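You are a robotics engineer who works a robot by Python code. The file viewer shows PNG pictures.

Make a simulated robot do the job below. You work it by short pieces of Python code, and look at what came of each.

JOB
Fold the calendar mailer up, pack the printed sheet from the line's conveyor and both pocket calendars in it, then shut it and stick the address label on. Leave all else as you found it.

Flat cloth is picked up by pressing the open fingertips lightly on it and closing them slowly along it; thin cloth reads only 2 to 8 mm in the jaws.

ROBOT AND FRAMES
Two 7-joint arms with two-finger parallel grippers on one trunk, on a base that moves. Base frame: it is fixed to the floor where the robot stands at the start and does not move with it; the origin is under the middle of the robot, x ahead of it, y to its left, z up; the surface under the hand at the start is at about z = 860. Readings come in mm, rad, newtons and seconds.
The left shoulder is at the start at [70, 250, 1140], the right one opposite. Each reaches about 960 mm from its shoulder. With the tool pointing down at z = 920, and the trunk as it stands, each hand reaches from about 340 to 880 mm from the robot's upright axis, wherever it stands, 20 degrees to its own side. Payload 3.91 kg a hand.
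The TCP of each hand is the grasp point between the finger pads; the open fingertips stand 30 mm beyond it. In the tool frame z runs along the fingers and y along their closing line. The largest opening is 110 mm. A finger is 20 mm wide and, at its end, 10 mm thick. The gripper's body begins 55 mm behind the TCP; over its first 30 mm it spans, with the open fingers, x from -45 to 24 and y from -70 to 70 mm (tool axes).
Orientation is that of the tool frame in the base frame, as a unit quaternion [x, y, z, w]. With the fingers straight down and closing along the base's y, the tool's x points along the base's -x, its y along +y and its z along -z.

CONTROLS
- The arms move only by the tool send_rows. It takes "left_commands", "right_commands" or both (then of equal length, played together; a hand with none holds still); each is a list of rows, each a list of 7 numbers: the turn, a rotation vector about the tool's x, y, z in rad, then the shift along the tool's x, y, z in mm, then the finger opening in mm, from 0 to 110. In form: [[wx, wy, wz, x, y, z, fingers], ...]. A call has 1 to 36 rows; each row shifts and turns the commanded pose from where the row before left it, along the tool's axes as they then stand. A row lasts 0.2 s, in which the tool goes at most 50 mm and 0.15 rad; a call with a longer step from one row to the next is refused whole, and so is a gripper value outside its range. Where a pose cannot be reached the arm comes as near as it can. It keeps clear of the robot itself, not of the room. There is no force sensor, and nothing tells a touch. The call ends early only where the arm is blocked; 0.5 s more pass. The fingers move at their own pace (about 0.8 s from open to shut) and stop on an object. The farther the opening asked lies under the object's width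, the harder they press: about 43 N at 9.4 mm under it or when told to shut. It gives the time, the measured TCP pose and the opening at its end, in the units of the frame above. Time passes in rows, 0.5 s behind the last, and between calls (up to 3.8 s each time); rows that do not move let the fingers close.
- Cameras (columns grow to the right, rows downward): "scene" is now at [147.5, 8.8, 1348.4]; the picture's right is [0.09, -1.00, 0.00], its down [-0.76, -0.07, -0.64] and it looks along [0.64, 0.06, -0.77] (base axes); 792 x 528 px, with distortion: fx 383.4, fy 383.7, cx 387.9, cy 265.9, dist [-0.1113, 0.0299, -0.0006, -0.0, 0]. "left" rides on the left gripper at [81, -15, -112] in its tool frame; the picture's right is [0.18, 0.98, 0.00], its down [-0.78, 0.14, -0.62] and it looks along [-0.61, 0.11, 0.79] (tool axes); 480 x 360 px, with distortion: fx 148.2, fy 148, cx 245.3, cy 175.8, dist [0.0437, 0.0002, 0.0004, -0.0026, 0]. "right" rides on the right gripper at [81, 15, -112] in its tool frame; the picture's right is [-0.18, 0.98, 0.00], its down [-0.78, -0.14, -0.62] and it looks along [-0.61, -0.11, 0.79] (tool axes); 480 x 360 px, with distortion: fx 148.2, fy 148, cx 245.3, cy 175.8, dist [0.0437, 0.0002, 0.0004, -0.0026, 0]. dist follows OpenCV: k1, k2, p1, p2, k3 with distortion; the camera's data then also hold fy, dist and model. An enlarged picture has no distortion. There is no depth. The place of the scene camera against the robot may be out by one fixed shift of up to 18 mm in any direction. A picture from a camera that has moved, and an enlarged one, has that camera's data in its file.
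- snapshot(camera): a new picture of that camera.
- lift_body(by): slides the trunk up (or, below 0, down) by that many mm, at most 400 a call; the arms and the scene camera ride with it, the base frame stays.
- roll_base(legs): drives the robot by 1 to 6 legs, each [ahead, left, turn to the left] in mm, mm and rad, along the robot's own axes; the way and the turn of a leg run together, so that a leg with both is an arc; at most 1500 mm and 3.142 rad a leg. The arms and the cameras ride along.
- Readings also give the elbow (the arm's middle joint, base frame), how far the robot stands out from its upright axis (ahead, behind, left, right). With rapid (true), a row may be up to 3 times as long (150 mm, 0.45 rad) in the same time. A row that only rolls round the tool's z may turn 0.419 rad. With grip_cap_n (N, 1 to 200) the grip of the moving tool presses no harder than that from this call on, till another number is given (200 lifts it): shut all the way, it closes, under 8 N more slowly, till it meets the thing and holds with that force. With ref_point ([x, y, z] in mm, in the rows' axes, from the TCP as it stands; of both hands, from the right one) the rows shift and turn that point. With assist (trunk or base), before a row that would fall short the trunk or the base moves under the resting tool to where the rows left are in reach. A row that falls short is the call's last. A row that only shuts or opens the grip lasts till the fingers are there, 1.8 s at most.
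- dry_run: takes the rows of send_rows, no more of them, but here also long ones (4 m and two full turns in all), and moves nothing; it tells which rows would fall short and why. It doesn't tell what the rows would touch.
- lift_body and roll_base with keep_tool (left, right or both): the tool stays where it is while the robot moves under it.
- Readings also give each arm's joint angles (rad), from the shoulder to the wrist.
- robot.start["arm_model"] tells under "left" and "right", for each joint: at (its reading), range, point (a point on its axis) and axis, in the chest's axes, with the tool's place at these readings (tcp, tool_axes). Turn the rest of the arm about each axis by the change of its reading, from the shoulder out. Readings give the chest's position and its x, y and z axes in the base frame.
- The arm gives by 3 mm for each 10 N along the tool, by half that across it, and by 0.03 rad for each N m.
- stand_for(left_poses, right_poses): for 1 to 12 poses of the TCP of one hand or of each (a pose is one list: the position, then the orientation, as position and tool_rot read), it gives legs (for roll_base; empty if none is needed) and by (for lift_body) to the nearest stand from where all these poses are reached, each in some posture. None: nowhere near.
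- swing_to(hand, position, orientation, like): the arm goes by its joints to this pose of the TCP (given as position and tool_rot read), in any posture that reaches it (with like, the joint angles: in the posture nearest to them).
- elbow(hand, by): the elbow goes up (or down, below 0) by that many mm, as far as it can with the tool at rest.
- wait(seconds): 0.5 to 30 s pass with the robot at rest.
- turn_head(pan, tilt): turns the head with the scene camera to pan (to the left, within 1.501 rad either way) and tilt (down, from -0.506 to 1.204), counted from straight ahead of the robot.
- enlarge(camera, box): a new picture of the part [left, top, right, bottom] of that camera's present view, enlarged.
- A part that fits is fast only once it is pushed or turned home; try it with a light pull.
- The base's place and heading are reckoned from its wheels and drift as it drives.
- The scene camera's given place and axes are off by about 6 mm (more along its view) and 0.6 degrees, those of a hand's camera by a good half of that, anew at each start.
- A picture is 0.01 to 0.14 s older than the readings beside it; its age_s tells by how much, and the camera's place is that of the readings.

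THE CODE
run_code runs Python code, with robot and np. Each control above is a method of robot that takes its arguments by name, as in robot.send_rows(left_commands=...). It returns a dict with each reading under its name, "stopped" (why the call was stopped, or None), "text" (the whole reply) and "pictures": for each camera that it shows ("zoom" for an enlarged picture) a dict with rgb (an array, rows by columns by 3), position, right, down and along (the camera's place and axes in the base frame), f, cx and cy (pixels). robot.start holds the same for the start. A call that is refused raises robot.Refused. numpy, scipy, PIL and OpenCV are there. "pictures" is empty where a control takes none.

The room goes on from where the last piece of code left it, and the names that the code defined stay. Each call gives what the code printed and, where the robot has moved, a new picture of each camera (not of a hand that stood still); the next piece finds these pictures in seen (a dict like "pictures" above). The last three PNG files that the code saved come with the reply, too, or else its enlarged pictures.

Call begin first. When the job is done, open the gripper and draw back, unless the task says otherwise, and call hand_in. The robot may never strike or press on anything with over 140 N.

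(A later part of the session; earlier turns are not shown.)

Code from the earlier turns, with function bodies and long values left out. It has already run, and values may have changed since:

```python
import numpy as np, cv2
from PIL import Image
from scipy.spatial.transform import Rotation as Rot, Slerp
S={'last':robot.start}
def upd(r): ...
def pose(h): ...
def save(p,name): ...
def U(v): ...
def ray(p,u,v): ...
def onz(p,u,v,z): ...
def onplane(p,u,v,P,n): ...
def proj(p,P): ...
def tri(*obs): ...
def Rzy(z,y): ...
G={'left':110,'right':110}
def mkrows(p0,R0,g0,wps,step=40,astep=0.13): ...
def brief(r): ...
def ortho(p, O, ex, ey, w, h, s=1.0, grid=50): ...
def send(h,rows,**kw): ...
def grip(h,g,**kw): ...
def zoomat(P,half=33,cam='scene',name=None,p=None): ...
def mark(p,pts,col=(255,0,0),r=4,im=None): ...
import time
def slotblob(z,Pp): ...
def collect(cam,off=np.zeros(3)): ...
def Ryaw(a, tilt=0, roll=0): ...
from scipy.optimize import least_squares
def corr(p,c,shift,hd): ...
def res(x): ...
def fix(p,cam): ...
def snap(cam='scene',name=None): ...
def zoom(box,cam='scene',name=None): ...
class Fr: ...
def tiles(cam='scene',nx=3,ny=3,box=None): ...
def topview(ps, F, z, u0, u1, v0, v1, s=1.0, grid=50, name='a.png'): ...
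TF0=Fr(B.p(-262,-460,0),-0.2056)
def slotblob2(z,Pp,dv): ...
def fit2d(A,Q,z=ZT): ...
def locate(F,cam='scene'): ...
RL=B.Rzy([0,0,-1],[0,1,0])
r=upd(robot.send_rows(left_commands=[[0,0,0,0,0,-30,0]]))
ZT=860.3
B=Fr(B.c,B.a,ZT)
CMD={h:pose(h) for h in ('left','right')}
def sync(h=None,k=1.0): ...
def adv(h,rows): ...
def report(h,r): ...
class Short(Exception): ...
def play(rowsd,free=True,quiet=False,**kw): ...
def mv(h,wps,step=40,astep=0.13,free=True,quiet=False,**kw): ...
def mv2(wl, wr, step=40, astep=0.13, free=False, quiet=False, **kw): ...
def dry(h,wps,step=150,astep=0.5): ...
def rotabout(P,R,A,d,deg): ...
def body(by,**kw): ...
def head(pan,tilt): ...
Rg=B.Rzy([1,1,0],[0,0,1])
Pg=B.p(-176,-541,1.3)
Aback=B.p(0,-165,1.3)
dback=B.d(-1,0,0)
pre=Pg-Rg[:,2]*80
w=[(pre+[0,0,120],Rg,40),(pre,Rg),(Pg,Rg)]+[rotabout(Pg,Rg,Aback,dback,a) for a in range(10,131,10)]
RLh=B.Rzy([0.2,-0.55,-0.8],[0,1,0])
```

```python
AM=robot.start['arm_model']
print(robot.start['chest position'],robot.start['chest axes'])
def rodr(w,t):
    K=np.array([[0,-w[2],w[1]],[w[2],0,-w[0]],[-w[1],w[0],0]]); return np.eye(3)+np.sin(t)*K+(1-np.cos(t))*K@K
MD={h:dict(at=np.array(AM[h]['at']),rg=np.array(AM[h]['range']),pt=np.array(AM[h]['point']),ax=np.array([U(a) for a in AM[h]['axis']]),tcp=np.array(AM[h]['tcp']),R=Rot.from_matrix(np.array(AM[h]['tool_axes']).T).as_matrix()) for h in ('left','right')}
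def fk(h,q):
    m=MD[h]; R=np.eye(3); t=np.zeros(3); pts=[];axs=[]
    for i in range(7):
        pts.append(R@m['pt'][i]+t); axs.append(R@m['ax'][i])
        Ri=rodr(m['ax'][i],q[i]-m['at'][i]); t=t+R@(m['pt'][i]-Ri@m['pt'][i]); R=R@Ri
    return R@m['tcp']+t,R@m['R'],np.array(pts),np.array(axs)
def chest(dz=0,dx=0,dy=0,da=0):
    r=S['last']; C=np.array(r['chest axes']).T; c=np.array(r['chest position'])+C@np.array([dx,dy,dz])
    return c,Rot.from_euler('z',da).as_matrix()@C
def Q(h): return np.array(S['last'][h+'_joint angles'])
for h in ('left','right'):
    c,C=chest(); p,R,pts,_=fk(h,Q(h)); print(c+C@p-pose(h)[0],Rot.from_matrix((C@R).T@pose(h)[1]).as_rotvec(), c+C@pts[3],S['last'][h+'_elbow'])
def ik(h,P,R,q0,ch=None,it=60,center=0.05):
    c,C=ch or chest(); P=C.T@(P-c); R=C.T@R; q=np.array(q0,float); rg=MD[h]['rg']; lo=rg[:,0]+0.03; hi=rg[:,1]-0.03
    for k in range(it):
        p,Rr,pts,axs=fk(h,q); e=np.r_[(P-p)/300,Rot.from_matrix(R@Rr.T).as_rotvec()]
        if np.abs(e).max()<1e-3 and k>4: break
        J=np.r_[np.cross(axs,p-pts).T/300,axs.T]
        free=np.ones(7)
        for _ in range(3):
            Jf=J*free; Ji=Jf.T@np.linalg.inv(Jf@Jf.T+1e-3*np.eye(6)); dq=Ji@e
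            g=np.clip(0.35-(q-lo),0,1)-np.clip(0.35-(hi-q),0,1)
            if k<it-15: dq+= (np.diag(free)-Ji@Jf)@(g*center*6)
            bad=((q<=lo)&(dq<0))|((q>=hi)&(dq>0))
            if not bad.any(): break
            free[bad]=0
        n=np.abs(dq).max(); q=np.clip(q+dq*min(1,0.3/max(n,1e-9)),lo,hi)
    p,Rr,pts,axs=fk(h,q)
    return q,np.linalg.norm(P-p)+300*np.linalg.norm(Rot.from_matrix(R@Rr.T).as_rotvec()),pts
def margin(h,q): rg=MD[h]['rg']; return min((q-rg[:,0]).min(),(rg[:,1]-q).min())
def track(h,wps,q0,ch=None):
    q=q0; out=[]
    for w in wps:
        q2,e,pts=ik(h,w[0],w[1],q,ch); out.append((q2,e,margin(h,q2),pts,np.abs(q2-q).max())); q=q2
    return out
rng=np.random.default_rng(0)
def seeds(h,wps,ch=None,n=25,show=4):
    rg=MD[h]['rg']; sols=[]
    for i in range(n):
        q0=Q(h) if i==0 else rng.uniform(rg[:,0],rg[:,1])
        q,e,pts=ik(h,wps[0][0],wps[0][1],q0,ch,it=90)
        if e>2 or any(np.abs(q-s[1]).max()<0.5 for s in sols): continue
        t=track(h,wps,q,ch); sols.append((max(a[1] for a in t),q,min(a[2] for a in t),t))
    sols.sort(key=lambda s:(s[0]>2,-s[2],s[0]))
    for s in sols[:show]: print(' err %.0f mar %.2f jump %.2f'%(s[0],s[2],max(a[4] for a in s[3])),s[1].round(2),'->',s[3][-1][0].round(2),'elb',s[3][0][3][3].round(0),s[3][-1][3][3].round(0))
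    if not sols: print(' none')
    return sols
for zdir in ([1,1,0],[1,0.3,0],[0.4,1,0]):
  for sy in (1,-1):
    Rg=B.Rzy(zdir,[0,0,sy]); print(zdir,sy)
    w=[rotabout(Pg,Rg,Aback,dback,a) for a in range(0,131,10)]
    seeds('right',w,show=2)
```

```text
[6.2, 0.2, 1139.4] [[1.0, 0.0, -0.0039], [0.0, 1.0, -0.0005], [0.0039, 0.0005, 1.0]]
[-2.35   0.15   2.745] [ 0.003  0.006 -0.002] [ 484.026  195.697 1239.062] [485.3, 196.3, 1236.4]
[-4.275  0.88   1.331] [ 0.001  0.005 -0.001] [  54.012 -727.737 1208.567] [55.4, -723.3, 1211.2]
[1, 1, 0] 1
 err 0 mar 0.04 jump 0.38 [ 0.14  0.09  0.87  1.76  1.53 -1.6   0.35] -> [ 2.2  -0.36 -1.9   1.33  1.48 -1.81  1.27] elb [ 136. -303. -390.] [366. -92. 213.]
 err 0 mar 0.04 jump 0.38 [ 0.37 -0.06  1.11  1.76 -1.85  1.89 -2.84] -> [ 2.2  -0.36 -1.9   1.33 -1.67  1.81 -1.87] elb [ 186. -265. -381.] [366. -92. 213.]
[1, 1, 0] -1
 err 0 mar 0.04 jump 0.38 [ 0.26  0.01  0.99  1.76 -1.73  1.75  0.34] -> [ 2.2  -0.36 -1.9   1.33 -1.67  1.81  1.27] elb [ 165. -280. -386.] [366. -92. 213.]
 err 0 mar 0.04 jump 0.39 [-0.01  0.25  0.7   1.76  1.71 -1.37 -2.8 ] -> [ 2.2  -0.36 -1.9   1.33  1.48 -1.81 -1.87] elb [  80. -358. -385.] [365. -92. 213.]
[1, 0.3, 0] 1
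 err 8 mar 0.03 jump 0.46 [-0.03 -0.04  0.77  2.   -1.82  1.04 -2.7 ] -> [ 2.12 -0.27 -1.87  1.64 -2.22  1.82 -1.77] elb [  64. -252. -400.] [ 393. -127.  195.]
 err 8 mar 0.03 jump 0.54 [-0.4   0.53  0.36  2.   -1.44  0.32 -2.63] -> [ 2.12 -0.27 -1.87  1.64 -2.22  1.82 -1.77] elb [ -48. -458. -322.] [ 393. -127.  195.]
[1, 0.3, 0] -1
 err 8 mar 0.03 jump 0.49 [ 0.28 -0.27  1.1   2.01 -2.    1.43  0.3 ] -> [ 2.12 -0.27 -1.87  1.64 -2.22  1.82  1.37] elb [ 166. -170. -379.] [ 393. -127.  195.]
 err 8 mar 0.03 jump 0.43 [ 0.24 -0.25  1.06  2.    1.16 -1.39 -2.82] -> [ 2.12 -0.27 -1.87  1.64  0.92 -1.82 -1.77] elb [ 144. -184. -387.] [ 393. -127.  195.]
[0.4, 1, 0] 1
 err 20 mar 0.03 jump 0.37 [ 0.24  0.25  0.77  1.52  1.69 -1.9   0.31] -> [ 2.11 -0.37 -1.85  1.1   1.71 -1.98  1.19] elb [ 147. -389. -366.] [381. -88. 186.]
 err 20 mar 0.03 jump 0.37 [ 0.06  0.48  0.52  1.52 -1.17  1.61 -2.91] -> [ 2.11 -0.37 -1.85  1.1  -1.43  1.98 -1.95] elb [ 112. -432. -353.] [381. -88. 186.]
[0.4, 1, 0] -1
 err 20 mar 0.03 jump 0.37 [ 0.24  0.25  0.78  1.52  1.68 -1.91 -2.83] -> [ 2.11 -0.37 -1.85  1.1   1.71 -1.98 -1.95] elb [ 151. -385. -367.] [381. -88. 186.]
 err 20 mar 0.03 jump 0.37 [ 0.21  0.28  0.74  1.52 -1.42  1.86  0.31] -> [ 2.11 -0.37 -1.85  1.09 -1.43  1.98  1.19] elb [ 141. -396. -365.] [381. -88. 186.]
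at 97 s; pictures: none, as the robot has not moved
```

```python
t0=time.time()
for dx,dz in ((0,-100),(-100,0),(-100,-100),(-150,-150)):
  for zdir in ([1,1,0],[1,0.4,0]):
    Rg=B.Rzy(zdir,[0,0,1]); print(dx,dz,zdir)
    w=[rotabout(Pg,Rg,Aback,dback,a) for a in range(0,126,12)]
    seeds('right',w,ch=chest(dz=dz,dx=dx),n=12,show=2)
print(time.time()-t0)
```

```text
0 -100 [1, 1, 0]
 err 391 mar 0.03 jump 1.50 [-1.01  1.39  0.6   1.92 -2.77 -0.57 -0.71] -> [-1.12  2.54  1.85  2.15 -1.9   1.98 -2.04] elb [  21. -646.  -48.] [ 369. -463.  154.]
 err 530 mar 0.03 jump 0.63 [-0.14  0.57  0.56  1.92 -1.23  1.05 -2.61] -> [-0.91  2.54  1.62  1.83 -1.62  1.9  -1.41] elb [  36. -476. -329.] [ 332. -462.  212.]
0 -100 [1, 0.4, 0]
 err 0 mar 0.10 jump 0.49 [-0.11  0.29  0.64  2.13 -1.78  0.92 -2.33] -> [ 2.26 -0.06 -1.66  1.66 -2.07  1.82 -1.86] elb [  42. -374. -380.] [ 374. -209.  253.]
 err 0 mar 0.08 jump 0.40 [ 0.18 -0.02  0.88  2.14  1.21 -1.35  0.67] -> [ 2.25 -0.05 -1.65  1.66  1.06 -1.83  1.27] elb [ 151. -258. -391.] [ 376. -209.  250.]
-100 0 [1, 1, 0]
 err 0 mar 0.07 jump 0.33 [ 0.38  0.09  0.83  1.53 -1.79  1.59 -2.87] -> [ 1.93 -0.14 -1.59  1.26 -2.11  1.89 -2.06] elb [ 221. -307. -364.] [ 434. -174.  138.]
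 err 0 mar 0.07 jump 0.41 [ 0.04  0.65  0.2   1.53 -1.05  0.91 -2.97] -> [ 1.97 -0.15 -1.65  1.26 -2.03  1.85 -2.03] elb [ 106. -478. -327.] [ 427. -173.  154.]
-100 0 [1, 0.4, 0]
 err 0 mar 0.20 jump 0.40 [-0.1   0.98 -0.16  1.76 -2.69 -0.14 -1.08] -> [ 1.88 -0.05 -1.63  1.53 -2.48  1.8  -1.99] elb [  65. -586. -219.] [ 446. -211.  120.]
 err 0 mar 0.11 jump 0.52 [-0.02  1.13 -0.37  1.76  1.15  0.26  1.48] -> [ 1.72 -0.05 -1.46  1.53  0.46 -1.88  1.01] elb [  81. -610. -176.] [ 459. -209.   64.]
-100 -100 [1, 1, 0]
 err 0 mar 0.16 jump 0.39 [ 0.14  0.61  0.35  1.69  1.84 -1.02  0.51] -> [ 2.15 -0.18 -1.65  1.1   1.24 -1.83  0.96] elb [ 129. -484. -319.] [ 393. -160.  212.]
 err 0 mar 0.14 jump 0.45 [ 0.02  1.    0.04  1.69 -0.72  0.65 -2.95] -> [ 2.15 -0.18 -1.66  1.09 -1.89  1.82 -2.18] elb [  94. -572. -236.] [ 391. -159.  215.]
-100 -100 [1, 0.4, 0]
 err 0 mar 0.20 jump 0.45 [-0.11  1.12 -0.03  1.91 -2.72  0.02 -0.9 ] -> [ 2.   -0.06 -1.52  1.42 -2.4   1.79 -2.14] elb [  66. -609. -178.] [ 427. -207.  168.]
 err 171 mar 0.03 jump 1.69 [ 1.5   1.47 -2.    1.91 -1.38 -0.5  -1.91] -> [ 2.49 -0.18 -2.11  1.42 -1.8   1.32 -1.87] elb [ 122. -647.  -12.] [ 310. -161.  305.]
-150 -150 [1, 1, 0]
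 err 0 mar 0.12 jump 0.34 [ 0.32  0.68  0.22  1.6  -1.31  0.97 -2.56] -> [ 2.12 -0.29 -1.56  0.74 -2.03  1.79 -2.44] elb [ 181. -507. -285.] [ 387. -119.  200.]
 err 0 mar 0.12 jump 0.27 [ 0.41  0.45  0.44  1.6   1.57 -1.24  0.62] -> [ 2.11 -0.29 -1.52  0.74  1.06 -1.8   0.69] elb [ 227. -431. -319.] [ 390. -119.  195.]
-150 -150 [1, 0.4, 0]
 err 0 mar 0.30 jump 0.55 [ 0.25  1.22 -0.33  1.84  0.13 -0.06  2.66] -> [ 2.07 -0.1  -1.56  1.18  0.8  -1.63  0.88] elb [ 120. -623. -135.] [ 411. -190.  193.]
 err 0 mar 0.25 jump 0.28 [ 0.53  0.01  0.73  1.84 -2.2   1.3  -2.48] -> [ 1.97 -0.11 -1.4   1.18 -2.51  1.71 -2.35] elb [ 282. -268. -336.] [ 428. -187.  158.]
20.041324615478516
at 97 s; pictures: none, as the robot has not moved
```

```python
def TP(tip,R,g=None,st=None):
    w=(np.array(tip,float)-30*R[:,2],R,g)
    return w if st is None else w+(st,)
def pol_back(u,r,th,off=13):
    t=np.radians(th); return B.p(u,-165-r*np.cos(t)-off*np.sin(t),1+r*np.sin(t)-off*np.cos(t))
Rs=B.R@Ryaw(0.25,np.radians(58))
path=[(345,0),(340,12),(280,22),(220,35),(170,55),(145,75),(140,95),(140,115)]
w=[TP(B.p(-290,-530,120),Rs,0),TP(B.p(-275,-525,-45),Rs),TP(B.p(-197,-505,-45),Rs)]+[TP(pol_back(-195,r_,t_)+[0,0,-20*np.cos(np.radians(t_))],Rs) for r_,t_ in path]
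print(B.inv([-22,-72,0]))
dry('right',w)
for a in track('right',w,Q('right')): print(a[0].round(2),round(a[1]),round(a[2],2))
```

```text
[-714.812 -121.086 -860.3  ]
right 13 rows: right hand would fall short: row 2, 3, 4, 5, 6, 9, 10, 11, 12, 13 (row 2: joint 4 at its end (1 is at the shoulder); short by 46.0 mm and 0.175 rad; another posture of the arm reaches the last pose; with assist the robot looks for a place from which the rows are in reach)
[ 1.22  2.12 -1.55  2.48 -2.17  0.28 -2.56] 32 0.03
[ 1.94  2.08 -2.54  2.35 -2.83  0.35 -2.36] 13 0.03
[ 1.99  1.77 -2.54  2.24 -2.83  0.4  -2.11] 45 0.03
[ 2.01  1.78 -2.54  2.25 -2.83  0.42 -2.12] 32 0.03
[ 1.96  1.79 -2.35  2.36 -2.74  0.55 -2.14] 0 0.12
[ 1.89  1.59 -2.24  2.48 -2.83  0.77 -1.87] 3 0.03
[ 1.98  1.26 -2.29  2.48 -2.83  0.94 -1.6 ] 33 0.03
[ 1.7   0.99 -1.89  2.48 -2.71  1.26 -1.55] 34 0.03
[ 1.64  0.79 -1.78  2.48 -2.67  1.46 -1.49] 15 0.03
[ 1.67  0.62 -1.75  2.46 -2.62  1.56 -1.41] 0 0.06
[ 1.67  0.47 -1.75  2.37 -2.6   1.61 -1.36] 0 0.14
at 97 s; pictures: scene
```

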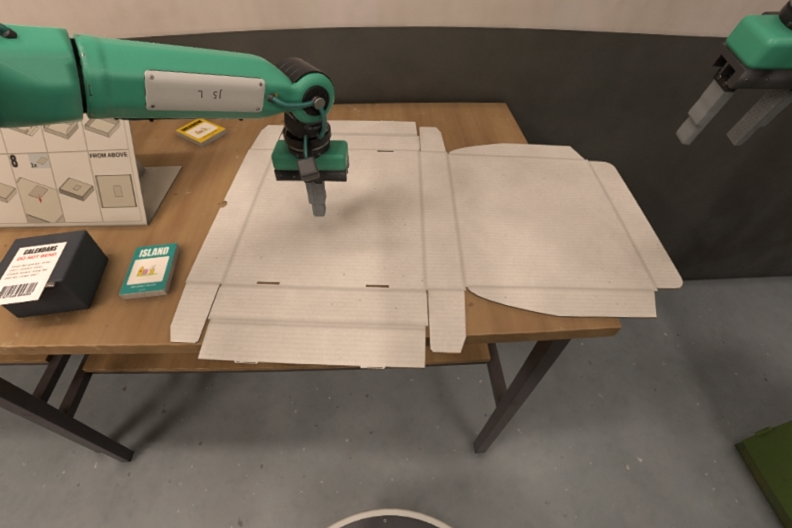

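```python
mv('left',[(B.p(-120,60,150),RL)])
def roll(*legs,**kw):
    r=upd(robot.roll_base(legs=[list(map(float,l)) for l in legs],**kw)); sync(); print('base',r['robot x, y, heading'],r['stopped']); return r
roll([-130,-20,0])
head(-0.05,0.75)
B=locate(B)
RLh=B.R@Ryaw(-0.1,0.4,-0.5)
w=[TP(B.p(-290,-530,120),Rs,0),TP(B.p(-275,-525,-45),Rs),TP(B.p(-197,-505,-45),Rs)]+[TP(pol_back(-195,r_,t_)+[0,0,-20*np.cos(np.radians(t_))],Rs) for r_,t_ in path]
dry('right',w)
for a in track('right',w,Q('right')): print(a[0].round(2),round(a[1]),round(a[2],2))
dry('left',[TP(B.p(-40,20,5),RLh)])
```

```text
left B [-119.7   61.   151.5] err [0.3 1.  1.5] rot [-0.004 -0.001 -0.007] gap 0.0 q [ 2.03  0.53 -2.06  1.67 -1.19  1.3  -2.22] t 98.5
base [-152.3, -67.5, -0.205] None
 slots 3
 fit res [0.3 0.5 0.7]
 moved [1.3 0. ] -0.0013 Fr([ 699.7 -153.4  860.5],-0.2812)
right 13 rows: right hand would fall short: row 4, 5, 6, 7 (row 4: joint 3, 5 at its end (1 is at the shoulder); short by 70.0 mm and 0.0 rad; another posture of the arm reaches the last pose; with assist the robot looks for a place from which the rows are in reach)
[ 1.7   1.72 -1.84  2.34 -2.37  0.63 -2.3 ] 1 0.17
[ 1.99  1.57 -2.54  2.15 -2.83  0.4  -1.94] 58 0.03
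[ 0.41  1.26 -0.82  1.97 -2.83  0.53 -2.13] 0 0.03
[ 0.38  1.27 -0.75  1.98 -2.76  0.54 -2.19] 0 0.1
[ 0.49  1.33 -0.73  2.08 -2.57  0.66 -2.28] 0 0.29
[ 0.6   1.16 -0.71  2.17 -2.59  0.93 -2.29] 0 0.27
[ 0.72  0.94 -0.76  2.2  -2.66  1.18 -2.28] 0 0.2
[ 0.85  0.73 -0.86  2.19 -2.74  1.38 -2.24] 0 0.12
[ 0.96  0.6  -0.97  2.14 -2.78  1.47 -2.17] 0 0.08
[ 1.07  0.5  -1.08  2.08 -2.79  1.53 -2.09] 0 0.07
[ 1.17  0.41 -1.2   2.01 -2.8   1.54 -1.99] 0 0.07
left 2 rows: every row is in reach
at 101 s; pictures: scene, right, left, 210_zoom.png, 211_zoom.png, 212_zoom.png
```

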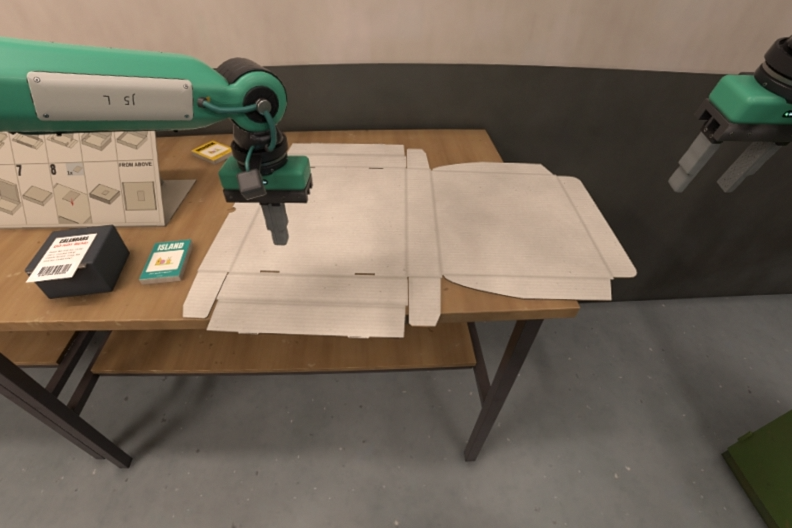

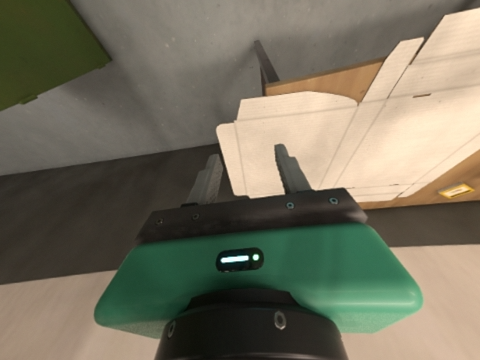

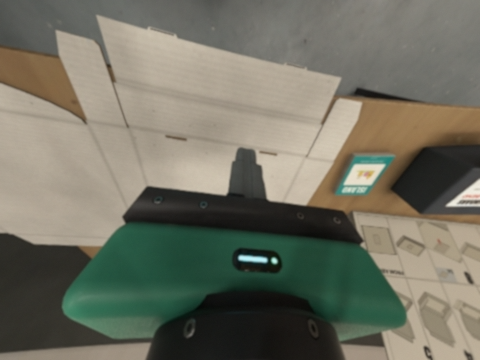

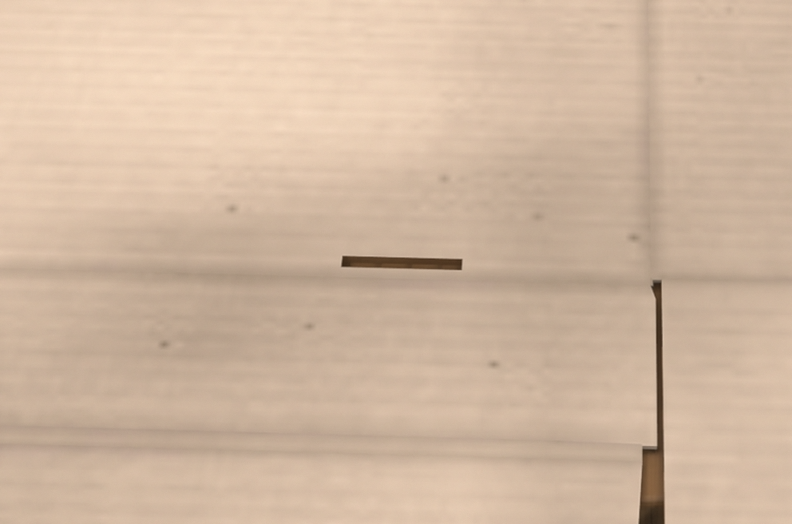

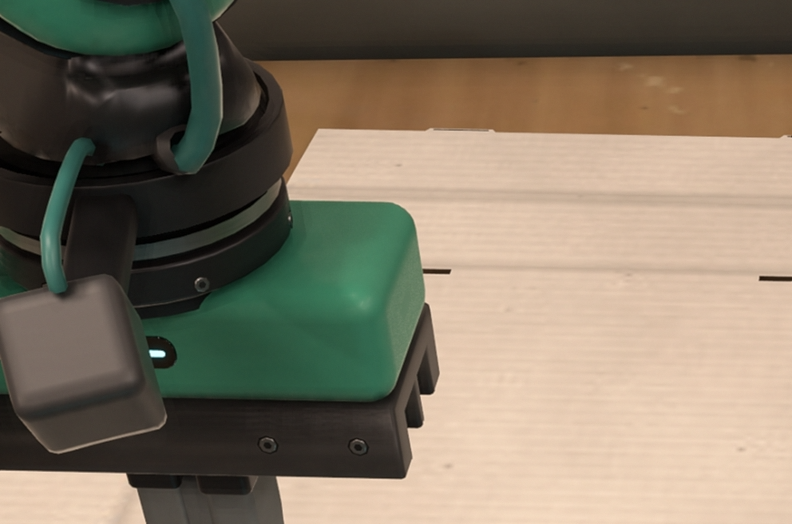

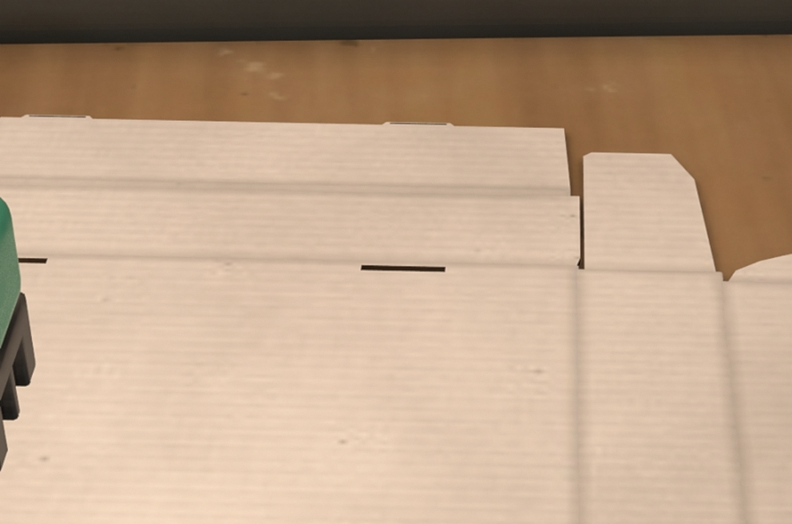

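```python
def nopic(): Image.new('RGB',(8,8)).save('n.png')
def swing(h,P,R,like=None):
    kw={} if like is None else {'like':[float(a) for a in like]}
    r=upd(robot.swing_to(hand=h,position=[float(a) for a in P],orientation=[float(a) for a in Rot.from_matrix(R).as_quat()],**kw))
    CMD[h]=(np.array(P,float),R); report(h,r); sync(h,0.5 if np.linalg.norm(pose(h)[0]-P)<6 else 1.0); 
    if r['stopped']: print(r['stopped'])
    return r
def flip(q):
    q=np.array(q,float); q[4]+=np.pi if q[4]<0 else -np.pi; q[5]=-q[5]; q[6]+=np.pi if q[6]<0 else -np.pi; return q
P0=B.p(-290,-530,240)
q,e,_=ik('right',P0,Rs,flip([1.0,1.3,-0.9,2.2,-2.5,0.9,-2.3])); print(q,e)
swing('right',P0,Rs,q)
dry('right',w)
```

```text
[ 1.018  1.655 -0.86   2.287  1.131 -0.793  0.696] 0.01869583812770046
right B [-289.  -530.3  240.3] err [ 1.  -0.3  0.3] rot [ 0.004  0.006 -0.004] gap 60.1 q [ 1.18  1.66 -1.03  2.3   1.12 -0.79  0.7 ] t 105.6
right 12 rows: every row is in reach
at 106 s; pictures: scene, right
```

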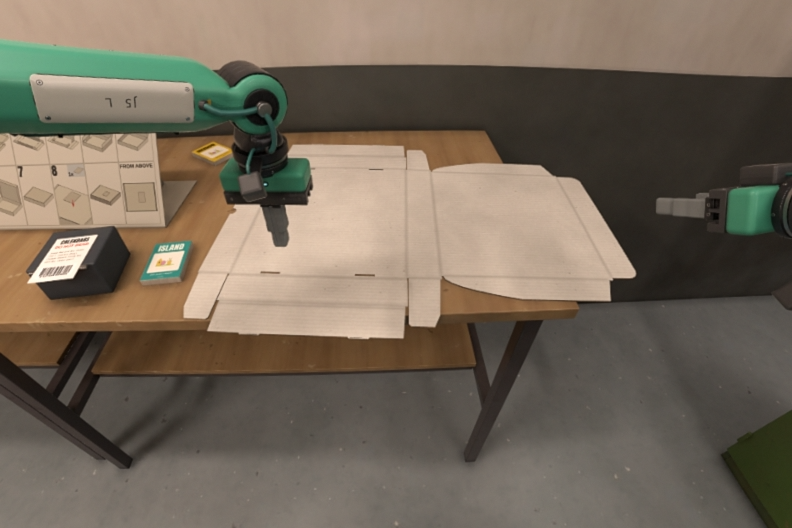

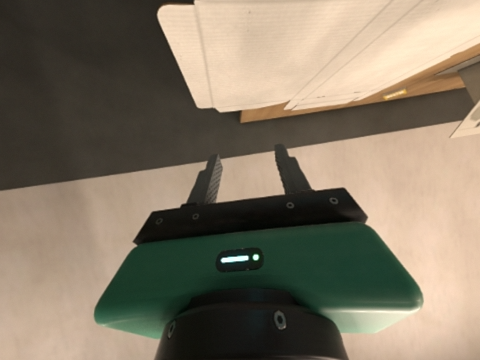

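```python
def press(h,d,maxd,depth=4,st=2.0,quiet=False):
    # step along d until the measured pose lags by depth
    d=U(d); p0,R=CMD[h]; e0=np.dot(pose(h)[0]-p0,d); s=0
    while s<maxd:
        s+=st; mv(h,[(p0+d*s,R)],free=False,quiet=True)
        lag=e0-np.dot(pose(h)[0]-CMD[h][0],d)
        if lag>=depth: break
    if not quiet: print(h,'pressed: went %.1f lag %.1f'%(s,lag),'tip',B.inv(pose(h)[0]+30*pose(h)[1][:,2]).round(1))
    return lag
B=Fr(B.c,B.a,ZT)
mv('left',[TP(B.p(-40,20,60),RLh),TP(B.p(-40,20,16),RLh)])
press('left',[0,0,-1],16,4)
mv('right',w[:3],step=30)
```

```text
left B [-46.8  37.1  37.8] err [ 1.9  1.7 -2.4] rot [0.003 0.001 0.003] gap 0.0 q [ 1.41  0.46 -1.5   1.02 -1.3   0.98 -3.  ] t 107.7
left pressed: went 8.0 lag 5.2 tip [-38.8  20.2  10.7]
right B [-221.3 -511.3  -28.6] err [0.3 0.1 0.3] rot [-0.002 -0.003  0.001] gap 0.0 q [ 0.96  1.34 -1.49  1.98  0.07 -0.5   1.4 ] t 112.9
at 113 s; pictures: scene, right, left
```

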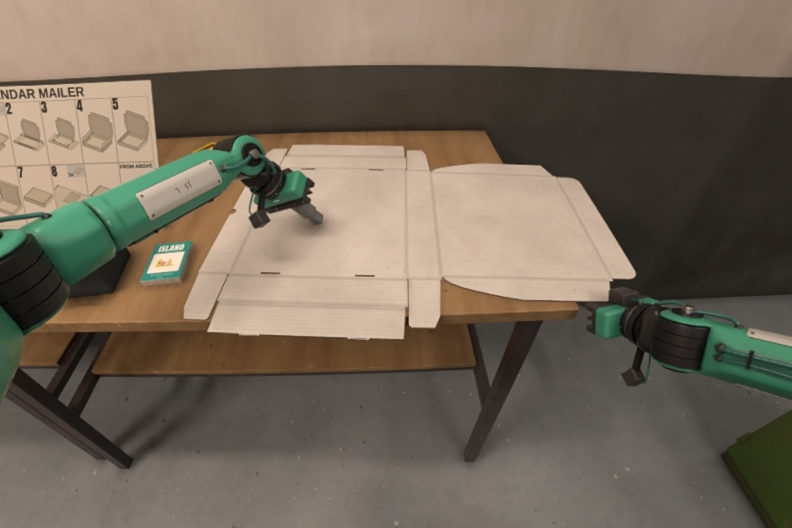

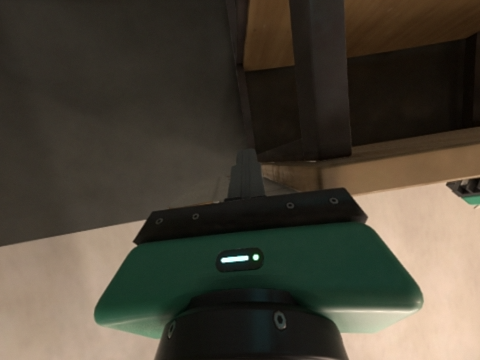

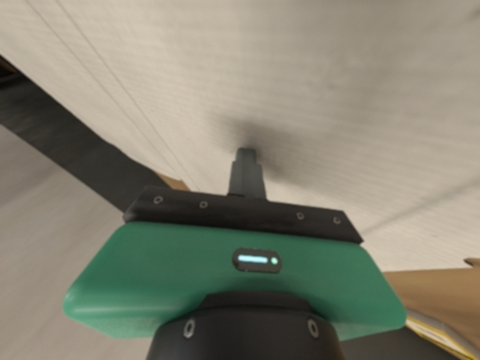

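```python
print(S['last']['left_elbow'])
mv('right',w[3:7],step=20,free=False)
zoom([300,80,640,340],name='a.png');
```

```text
[351.2, 245.1, 1082.6]
right B [-220.7 -360.7  115.9] err [-1.1 -1.7 -0.4] rot [-0.001 -0.003  0.004] gap 0.0 q [ 1.27  1.11 -1.43  2.22  0.46 -1.02  1.21] t 116.1
at 116 s; pictures: scene, right, a.png
```

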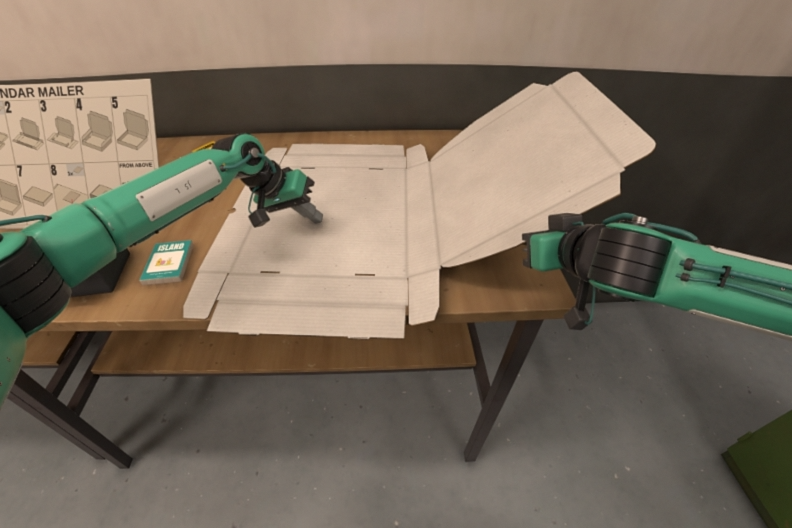

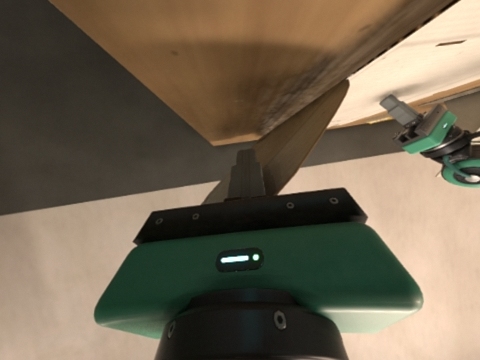

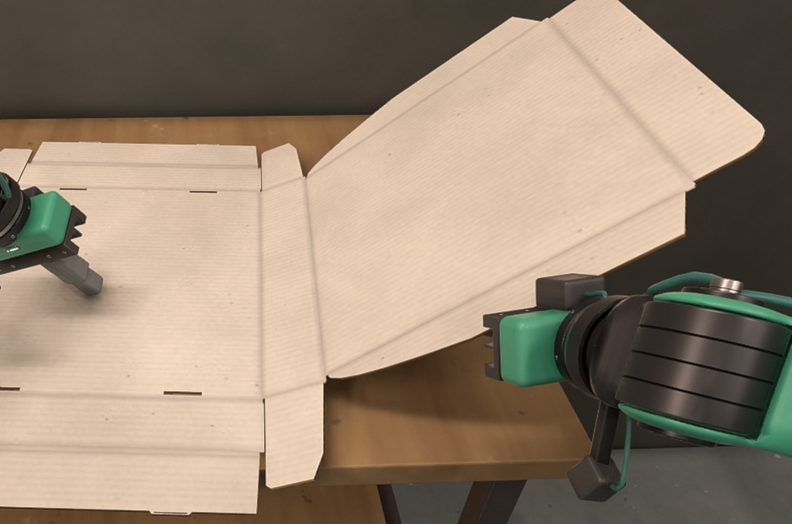

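```python
# panels: name: (parent, hinge point (u,v), outward dir (u,v), polygon)
PAN={}
def addp(n,par,hp,out,poly): PAN[n]=(par,np.array([*hp,0.]),np.array([*out,0.]),np.array([[*a,0.] for a in poly]))
addp('floor',None,(0,0),(0,0),[(-198.5,-165),(198.5,-165),(198.5,165),(-198.5,165)])
addp('front','floor',(0,165),(0,1),[(-196,165),(196,165),(196,227),(-196,227)])
addp('back','floor',(0,-165),(0,-1),[(-196,-165),(196,-165),(196,-228.5),(-196,-228.5)])
addp('lid','back',(0,-228.5),(0,-1),[(-188,-228.5),(188,-228.5),(188,-553),(-188,-553)])
addp('tuck','lid',(0,-553),(0,-1),[(-183,-553),(183,-553),(183,-590),(176,-604),(160,-610),(-160,-610),(-176,-604),(-183,-590)])
for s,n in ((-1,'N'),(1,'F')):
    addp('ef'+n,'front',(s*196,0),(s,0),[(s*196,167.5),(s*301,167.5),(s*305.5,171),(s*305.5,209),(s*280,219.5),(s*196,225)])
    addp('eb'+n,'back',(s*196,0),(s,0),[(s*196,-167.5),(s*301,-167.5),(s*305.5,-171),(s*305.5,-209),(s*280,-220),(s*196,-225.5)])
    addp('out'+n,'floor',(s*198.5,0),(s,0),[(s*198.5,-165.5),(s*262.5,-165.5),(s*262.5,165.5),(s*198.5,165.5)])
    addp('top'+n,'out'+n,(s*262.5,0),(s,0),[(s*262.5,-161.5),(s*268.5,-161.5),(s*268.5,161.5),(s*262.5,161.5)])
    addp('in'+n,'top'+n,(s*268.5,0),(s,0),[(s*268.5,-161.5),(s*329.5,-158.5),(s*329.5,158.5),(s*268.5,161.5)])
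    addp('dust'+n,'lid',(s*187,0),(s,0),[(s*188,-231),(s*198,-234),(s*211,-255),(s*224,-291),(s*242,-366),(s*242,-528),(s*189,-546)])
ANG={n:0. for n in PAN}
def xf(n,A):
    par,hp,out,_=PAN[n]
    if par is None: return np.eye(3),np.array([0,0,1.3])
    R,t=xf(par,A); M=rodr(np.cross(out,[0,0,1.]),np.radians(A[n]))
    return R@M,t+R@(hp-M@hp)
def ppt(n,u,v,A=None,F=None,off=0):
    R,t=xf(n,A or ANG); return (F or B).p(R@np.array([u,v,off])+t)
def overlay(p,name='a.png',A=None,F=None,only=None,extra=None):
    A=A or ANG; F=F or B; im=np.ascontiguousarray(p['rgb']).astype(np.uint8).copy()
    for n in (only or PAN):
        R,t=xf(n,A); P=F.p(PAN[n][3]@R.T+t)
        for a,b in zip(P,np.roll(P,-1,0)):
            L=np.linspace(a,b,12); dd=L-p['position']; ok=dd@p['along']>0.4*np.linalg.norm(dd,axis=1)
            if ok.sum()>1: cv2.polylines(im,[np.round(np.clip(proj(p,L[ok]),-5e3,5e3)*8).astype(np.int32)],False,(0,90,255),1,cv2.LINE_AA,3)
    if extra is not None: mark(p,extra,im=im)
    Image.fromarray(im).save(name)
def fitang(obs,names,frame=False):
    # obs: (pic,px,py,panel,u,v)
    global B
    def mk(x):
        A=dict(ANG); A.update(zip(names,x)); F=Fr(B.c[:2]+x[-3:-1],B.a+x[-1]/300,ZT) if frame else B; return A,F
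    def f(x):
        A,F=mk(x); o=[]
        for p,a,b,n,u,v in obs:
            P=ppt(n,u,v,A,F); o+=list((proj(p,P)[0]-[a,b])/p['f']*np.linalg.norm(P-p['position']))
        return np.array(o)
    s=least_squares(f,[ANG[n] for n in names]+([0,0,0] if frame else [])); A,F=mk(s.x); ANG.update(A)
    if frame: print('frame moved',B.inv(F.c)[:2].round(1),round(F.a-B.a,4)); B=F
    print({n:round(float(ANG[n]),1) for n in names},'res',s.fun.round(1))
z=zoom([300,80,640,340])
ANG['back']=20;ANG['lid']=15
fitang([(z,326,382,'back',-196,-228.5),(z,304,177,'back',196,-228.5),(z,695,187,'lid',-188,-553),(z,686,234,'dustN',-242,-528),(z,315,481,'ebN',-305.5,-209),(z,512,17,'dustF',242,-528)],['back','lid','dustN','dustF'])
overlay(z)
```

```text
{'back': 22.9, 'lid': 15.8, 'dustN': 10.6, 'dustF': 2.3} res [ 0.1  0.   1.9 -0.1 -0.8  0.3 -0.8  0.3 -1.8 -1.5  0.7 -0.3]
at 116 s; pictures: a.png
```

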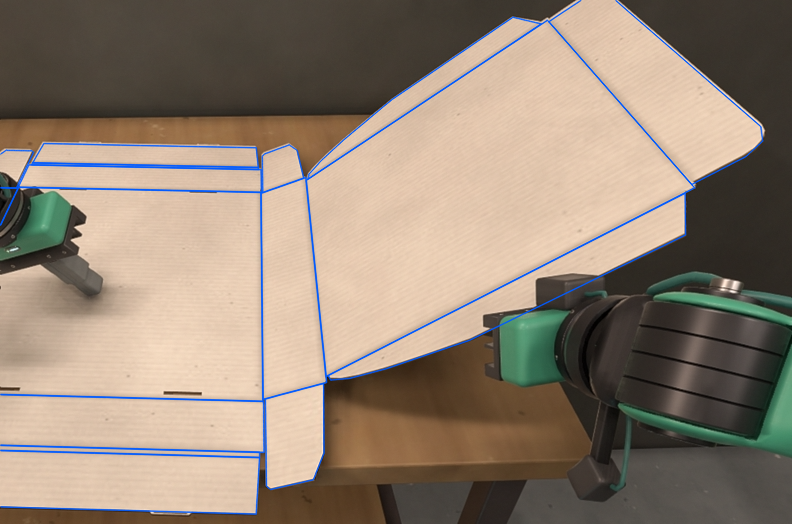

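```python
path2=[(160,45),(130,58),(118,75)]
w2=[TP(pol_back(-182,r_,t_)+[0,0,-20*np.cos(np.radians(t_))],Rs) for r_,t_ in path2]
mv('right',w2,step=15,free=False)
z=zoom([260,20,620,340],name='a.png');
```

```text
right B [-208.4 -216.3  123.1] err [-1.7 -1.9  0.8] rot [-0.014 -0.011 -0.007] gap 0.0 q [ 1.31  0.7  -1.45  2.11  0.39 -1.32  1.32] t 118.8
at 119 s; pictures: scene, right, a.png
```

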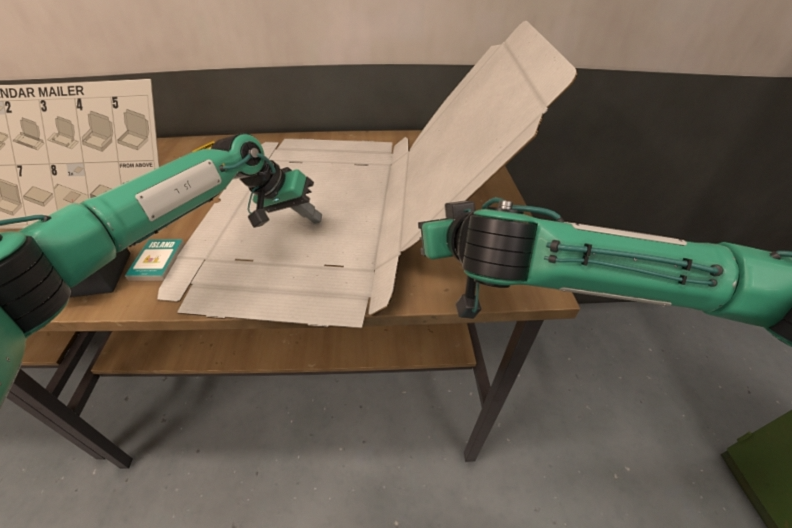

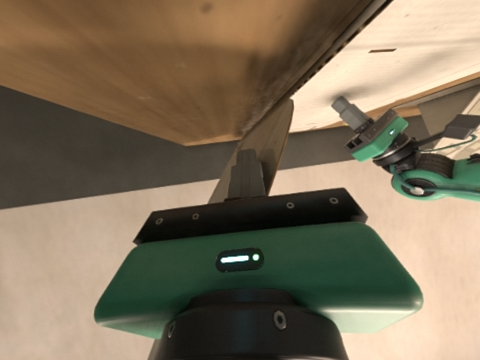

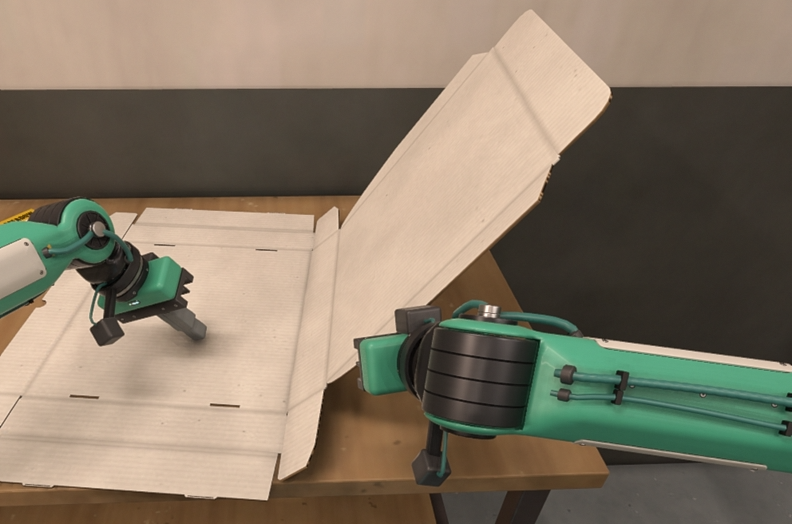

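```python
ANG['back']=50;ANG['lid']=10
fitang([(z,84,396,'floor',-192,87.8),(z,225,405,'floor',-192,-87.8),(z,164,245,'floor',192,87.8),(z,266,249,'floor',192,-87.8),(z,327,384,'back',-196,-228.5),(z,339,229,'back',196,-228.5),(z,560,158,'lid',-188,-553),(z,541,199,'dustN',-242,-528),(z,474,54,'dustF',242,-528)],['back','lid','dustN','dustF'],frame=True)
overlay(z)
zoom([100,180,280,330],name='b.png');
report('left',S['last'])
```

```text
frame moved [29.4 50.2] -0.049
{'back': 44.4, 'lid': 9.9, 'dustN': 11.6, 'dustF': 1.0} res [ 2.7  0.1  0.7 -0.8  1.2  0.7  0.1  1.8 -1.2  1.4  0.4 -2.2 -0.3  0.5 -1.1  1.1 -2.2  2.3]
left B [-75.8 -15.6  33.3] err [0.6 2.1 2.3] rot [ 0.005 -0.004  0.007] gap 0.0 q [ 1.37  0.46 -1.44  1.02 -1.37  0.99 -2.99] t 118.8
at 119 s; pictures: a.png, b.png
```

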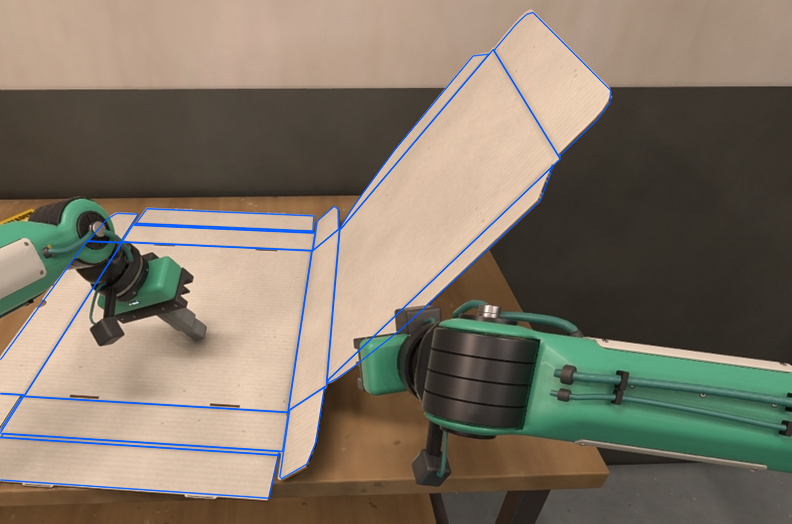

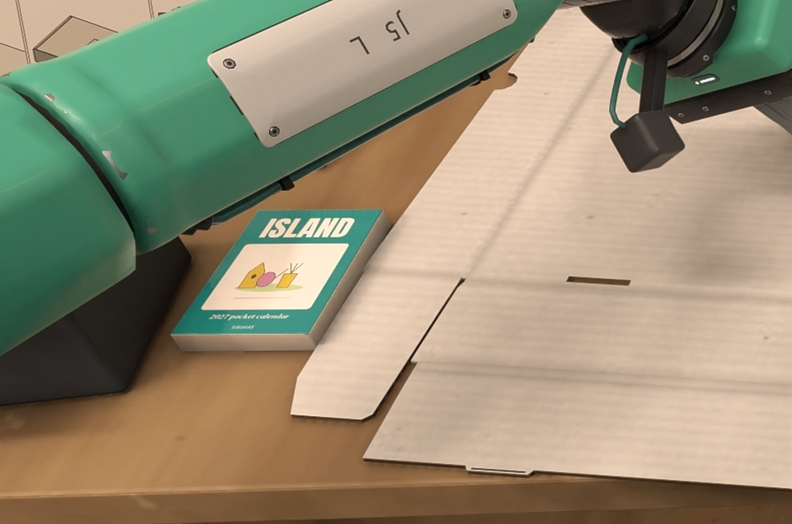

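```python
print(B.inv(CMD['right'][0]+30*Rs[:,2]))
mv('right',[TP(B.p(-215,-340,55),Rs),TP(B.p(-215,-400,30),Rs)],step=15)
z=zoom([260,20,660,340],name='a.png');
```

```text
[-198.479 -268.293  106.438]
right B [-239.4 -408.8   45.3] err [-0.  -1.3 -0.6] rot [-0.002 -0.002  0.001] gap 0.0 q [ 1.16  1.06 -1.51  2.19  0.24 -1.    1.34] t 121.3
at 121 s; pictures: scene, right, a.png
```

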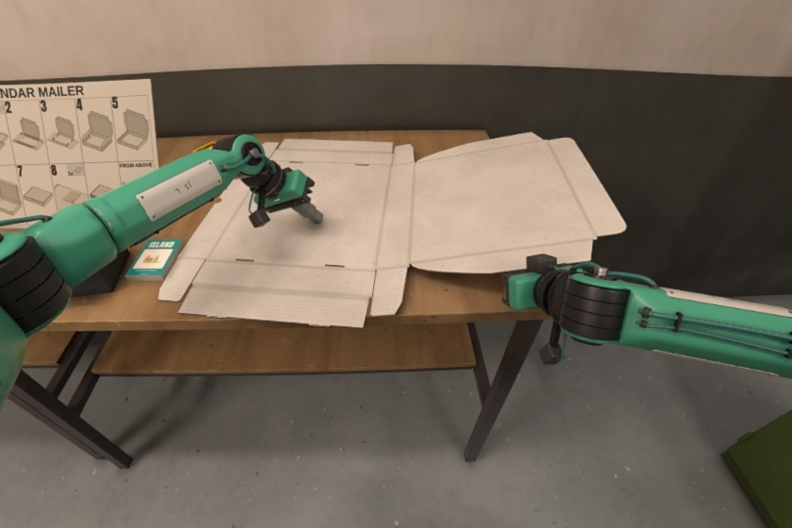

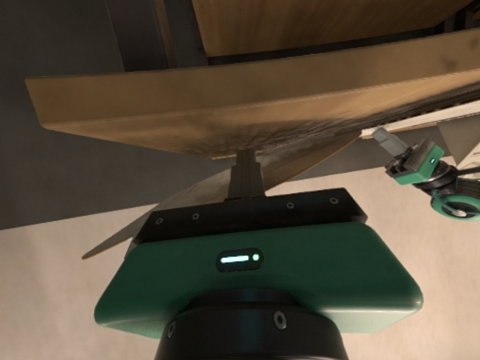

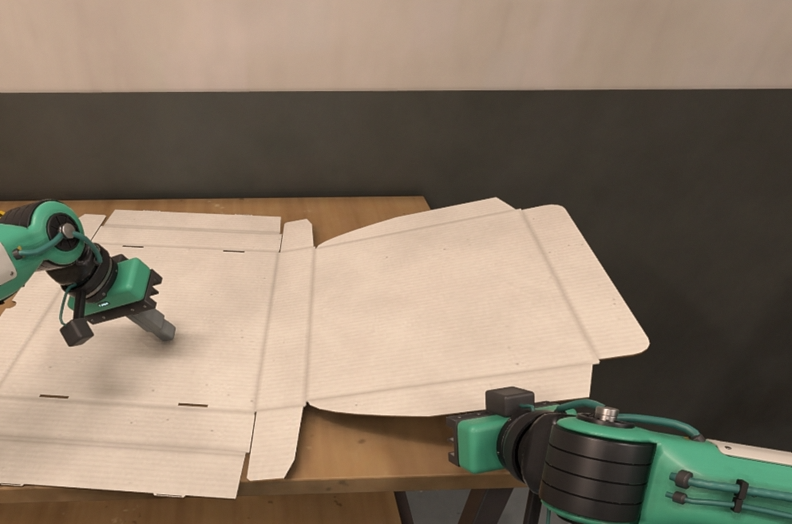

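```python
fitang([(z,304,405,'back',-196,-228.5),(z,315,247,'back',196,-228.5),(z,600,360,'lid',-188,-553),(z,498,198,'dustF',242,-528),(z,286,476,'ebN',-305.5,-209)],['back','lid'])
p,R=CMD['left']
mv('left',[(p+[0,0,60],R),(B.p(-160,60,260),B.R@Ryaw(0,0.5))])
P0=B.p(-160,60,260); RLh=B.R@Ryaw(-0.15,0.5)
q,e,_=ik('left',P0,RLh,flip(Q('left'))); print(q,e)
swing('left',P0,RLh,q)
wl=[TP(B.p(-70,30,60),RLh,90),TP(B.p(-70,30,14),RLh)]
dry('left',wl)
```

```text
{'back': 11.5, 'lid': 3.6} res [ 0.9 -0.  -2.  -0.4 -5.9  1.1 -7.8 -1.7 -3.4  0.1]
left B [-162.4   60.6  257.9] err [-2.4  0.6 -2.1] rot [-0.007  0.001 -0.001] gap 0.0 q [ 1.81  0.7  -1.58  1.53 -1.72  1.34 -2.41] t 124.0
[ 1.796  0.704 -1.559  1.497  1.477 -1.308  0.547] 5.686094485369433e-10
left B [-161.4   59.   259.5] err [-1.4 -1.  -0.5] rot [-0.     0.002 -0.001] gap 0.0 q [ 1.77  0.71 -1.5   1.51  1.45 -1.35  0.55] t 129.3
left 3 rows: every row is in reach
at 129 s; pictures: scene, left
```

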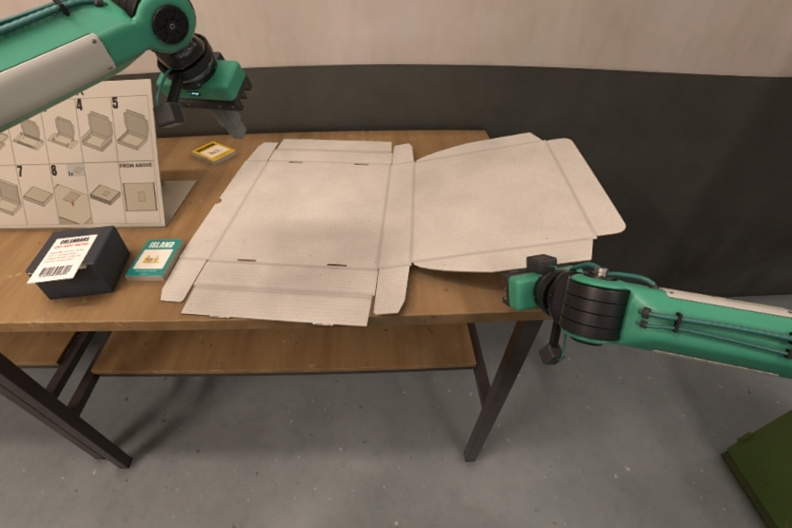

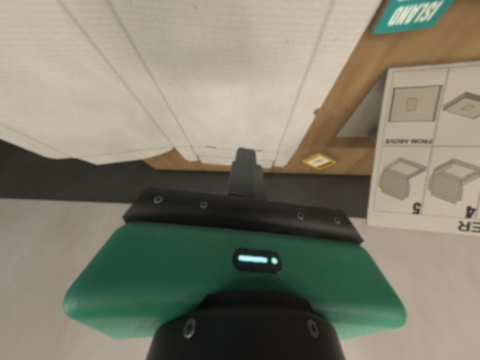

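```python
B=locate(B); B=Fr(B.c,B.a,ZT); print(TF0.inv(B.c))
RLh=B.R@Ryaw(-0.15,0.45)
mv('left',[TP(B.p(-90,40,60),RLh,90),TP(B.p(-90,40,14),RLh)])
press('left',[0,0,-1],20,7)
report('left',S['last'])
def carry(F0,F1,P,R):
    return F1.p(F0.inv(P)),F1.R@F0.R.T@R
B1=Fr(TF0.p(280,335,0),TF0.a,ZT)
wl=[carry(B,B1,*CMD['left'])]; wr=[carry(B,B1,*CMD['right'])]
dry('left',wl); dry('right',wr)
mv2(wl,wr,step=15)
B=locate(B1); B=Fr(B.c,B.a,ZT); nopic()
```

```text
slots 4
 fit res [0.5 0.5 0.5 0.3]
 moved [-2. -3.] 0.0099 Fr([ 739.  -115.6  860.5],-0.3203)
[328.12  483.295  -0.2  ]
left B [-102.6   41.8   40.9] err [ 0.3 -0.2 -0.1] rot [-0.003 -0.004  0.006] gap 90.2 q [ 1.46  0.56 -1.58  1.3   1.27 -1.08  0.55] t 131.4
left pressed: went 16.0 lag 7.9 tip [-89.   39.4   5.9]
left B [-102.1   41.4   32.8] err [ 0.6 -0.5  7.8] rot [-0.    -0.006 -0.001] gap 90.3 q [ 1.45  0.56 -1.58  1.3   1.25 -1.07  0.55] t 135.2
left 2 rows: every row is in reach
right 2 rows: every row is in reach
left B [-136.5 -121.8   33.2] err [1.2 1.3 8.2] rot [-0.001 -0.009  0.008] gap 90.2 q [ 1.44  0.32 -1.6   1.39  1.07 -1.22  1.02] t 138.4
right B [-224.8 -580.1   47.4] err [-0.3  0.5  1.8] rot [0.002 0.002 0.002] gap 0.0 q [ 1.18  1.44 -1.54  2.01  0.57 -0.38  0.92] t 138.4
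 slots 3
 fit res [0.3 0.3 0.5]
 moved [2.5 3.7] 0.0258 Fr([ 664.8 -247.9  860.5],-0.1798)
at 138 s; pictures: scene, right, left, n.png
```

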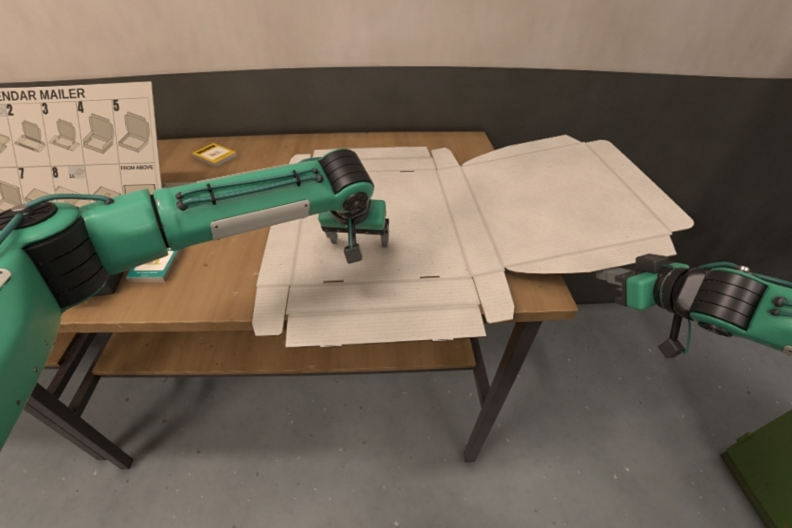

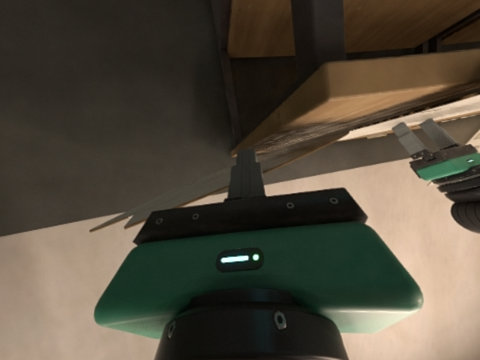

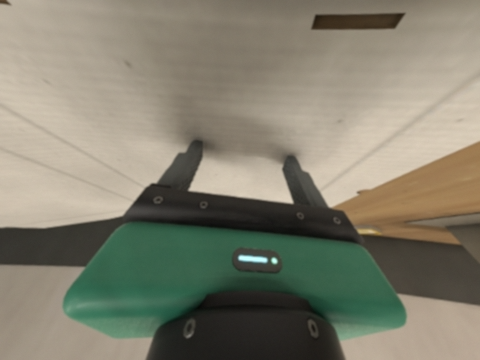

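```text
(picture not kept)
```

```python
Rs=B.R@Ryaw(0.25,np.radians(58))
print(B.inv(CMD['right'][0]+30*CMD['right'][1][:,2]))
path2=[(220,22),(180,38),(150,55),(140,72),(140,88)]
w2=[TP(pol_back(-185,r_,t_)+[0,0,-20*np.cos(np.radians(t_))],Rs) for r_,t_ in path2]
dry('right',w2)
mv('right',w2,step=15,free=False)
head(-0.15,0.65)
z=zoom([220,0,620,380],name='a.png');
```

```text
[-229.662 -393.375   29.714]
right 5 rows: every row is in reach
right B [-208.4 -187.3  152.4] err [ 1.3  1.9 -3.3] rot [-0.003  0.006 -0.005] gap 0.0 q [ 1.36  0.98 -1.42  2.13  0.6  -1.02  1.11] t 142.9
at 144 s; pictures: scene, right, a.png
```

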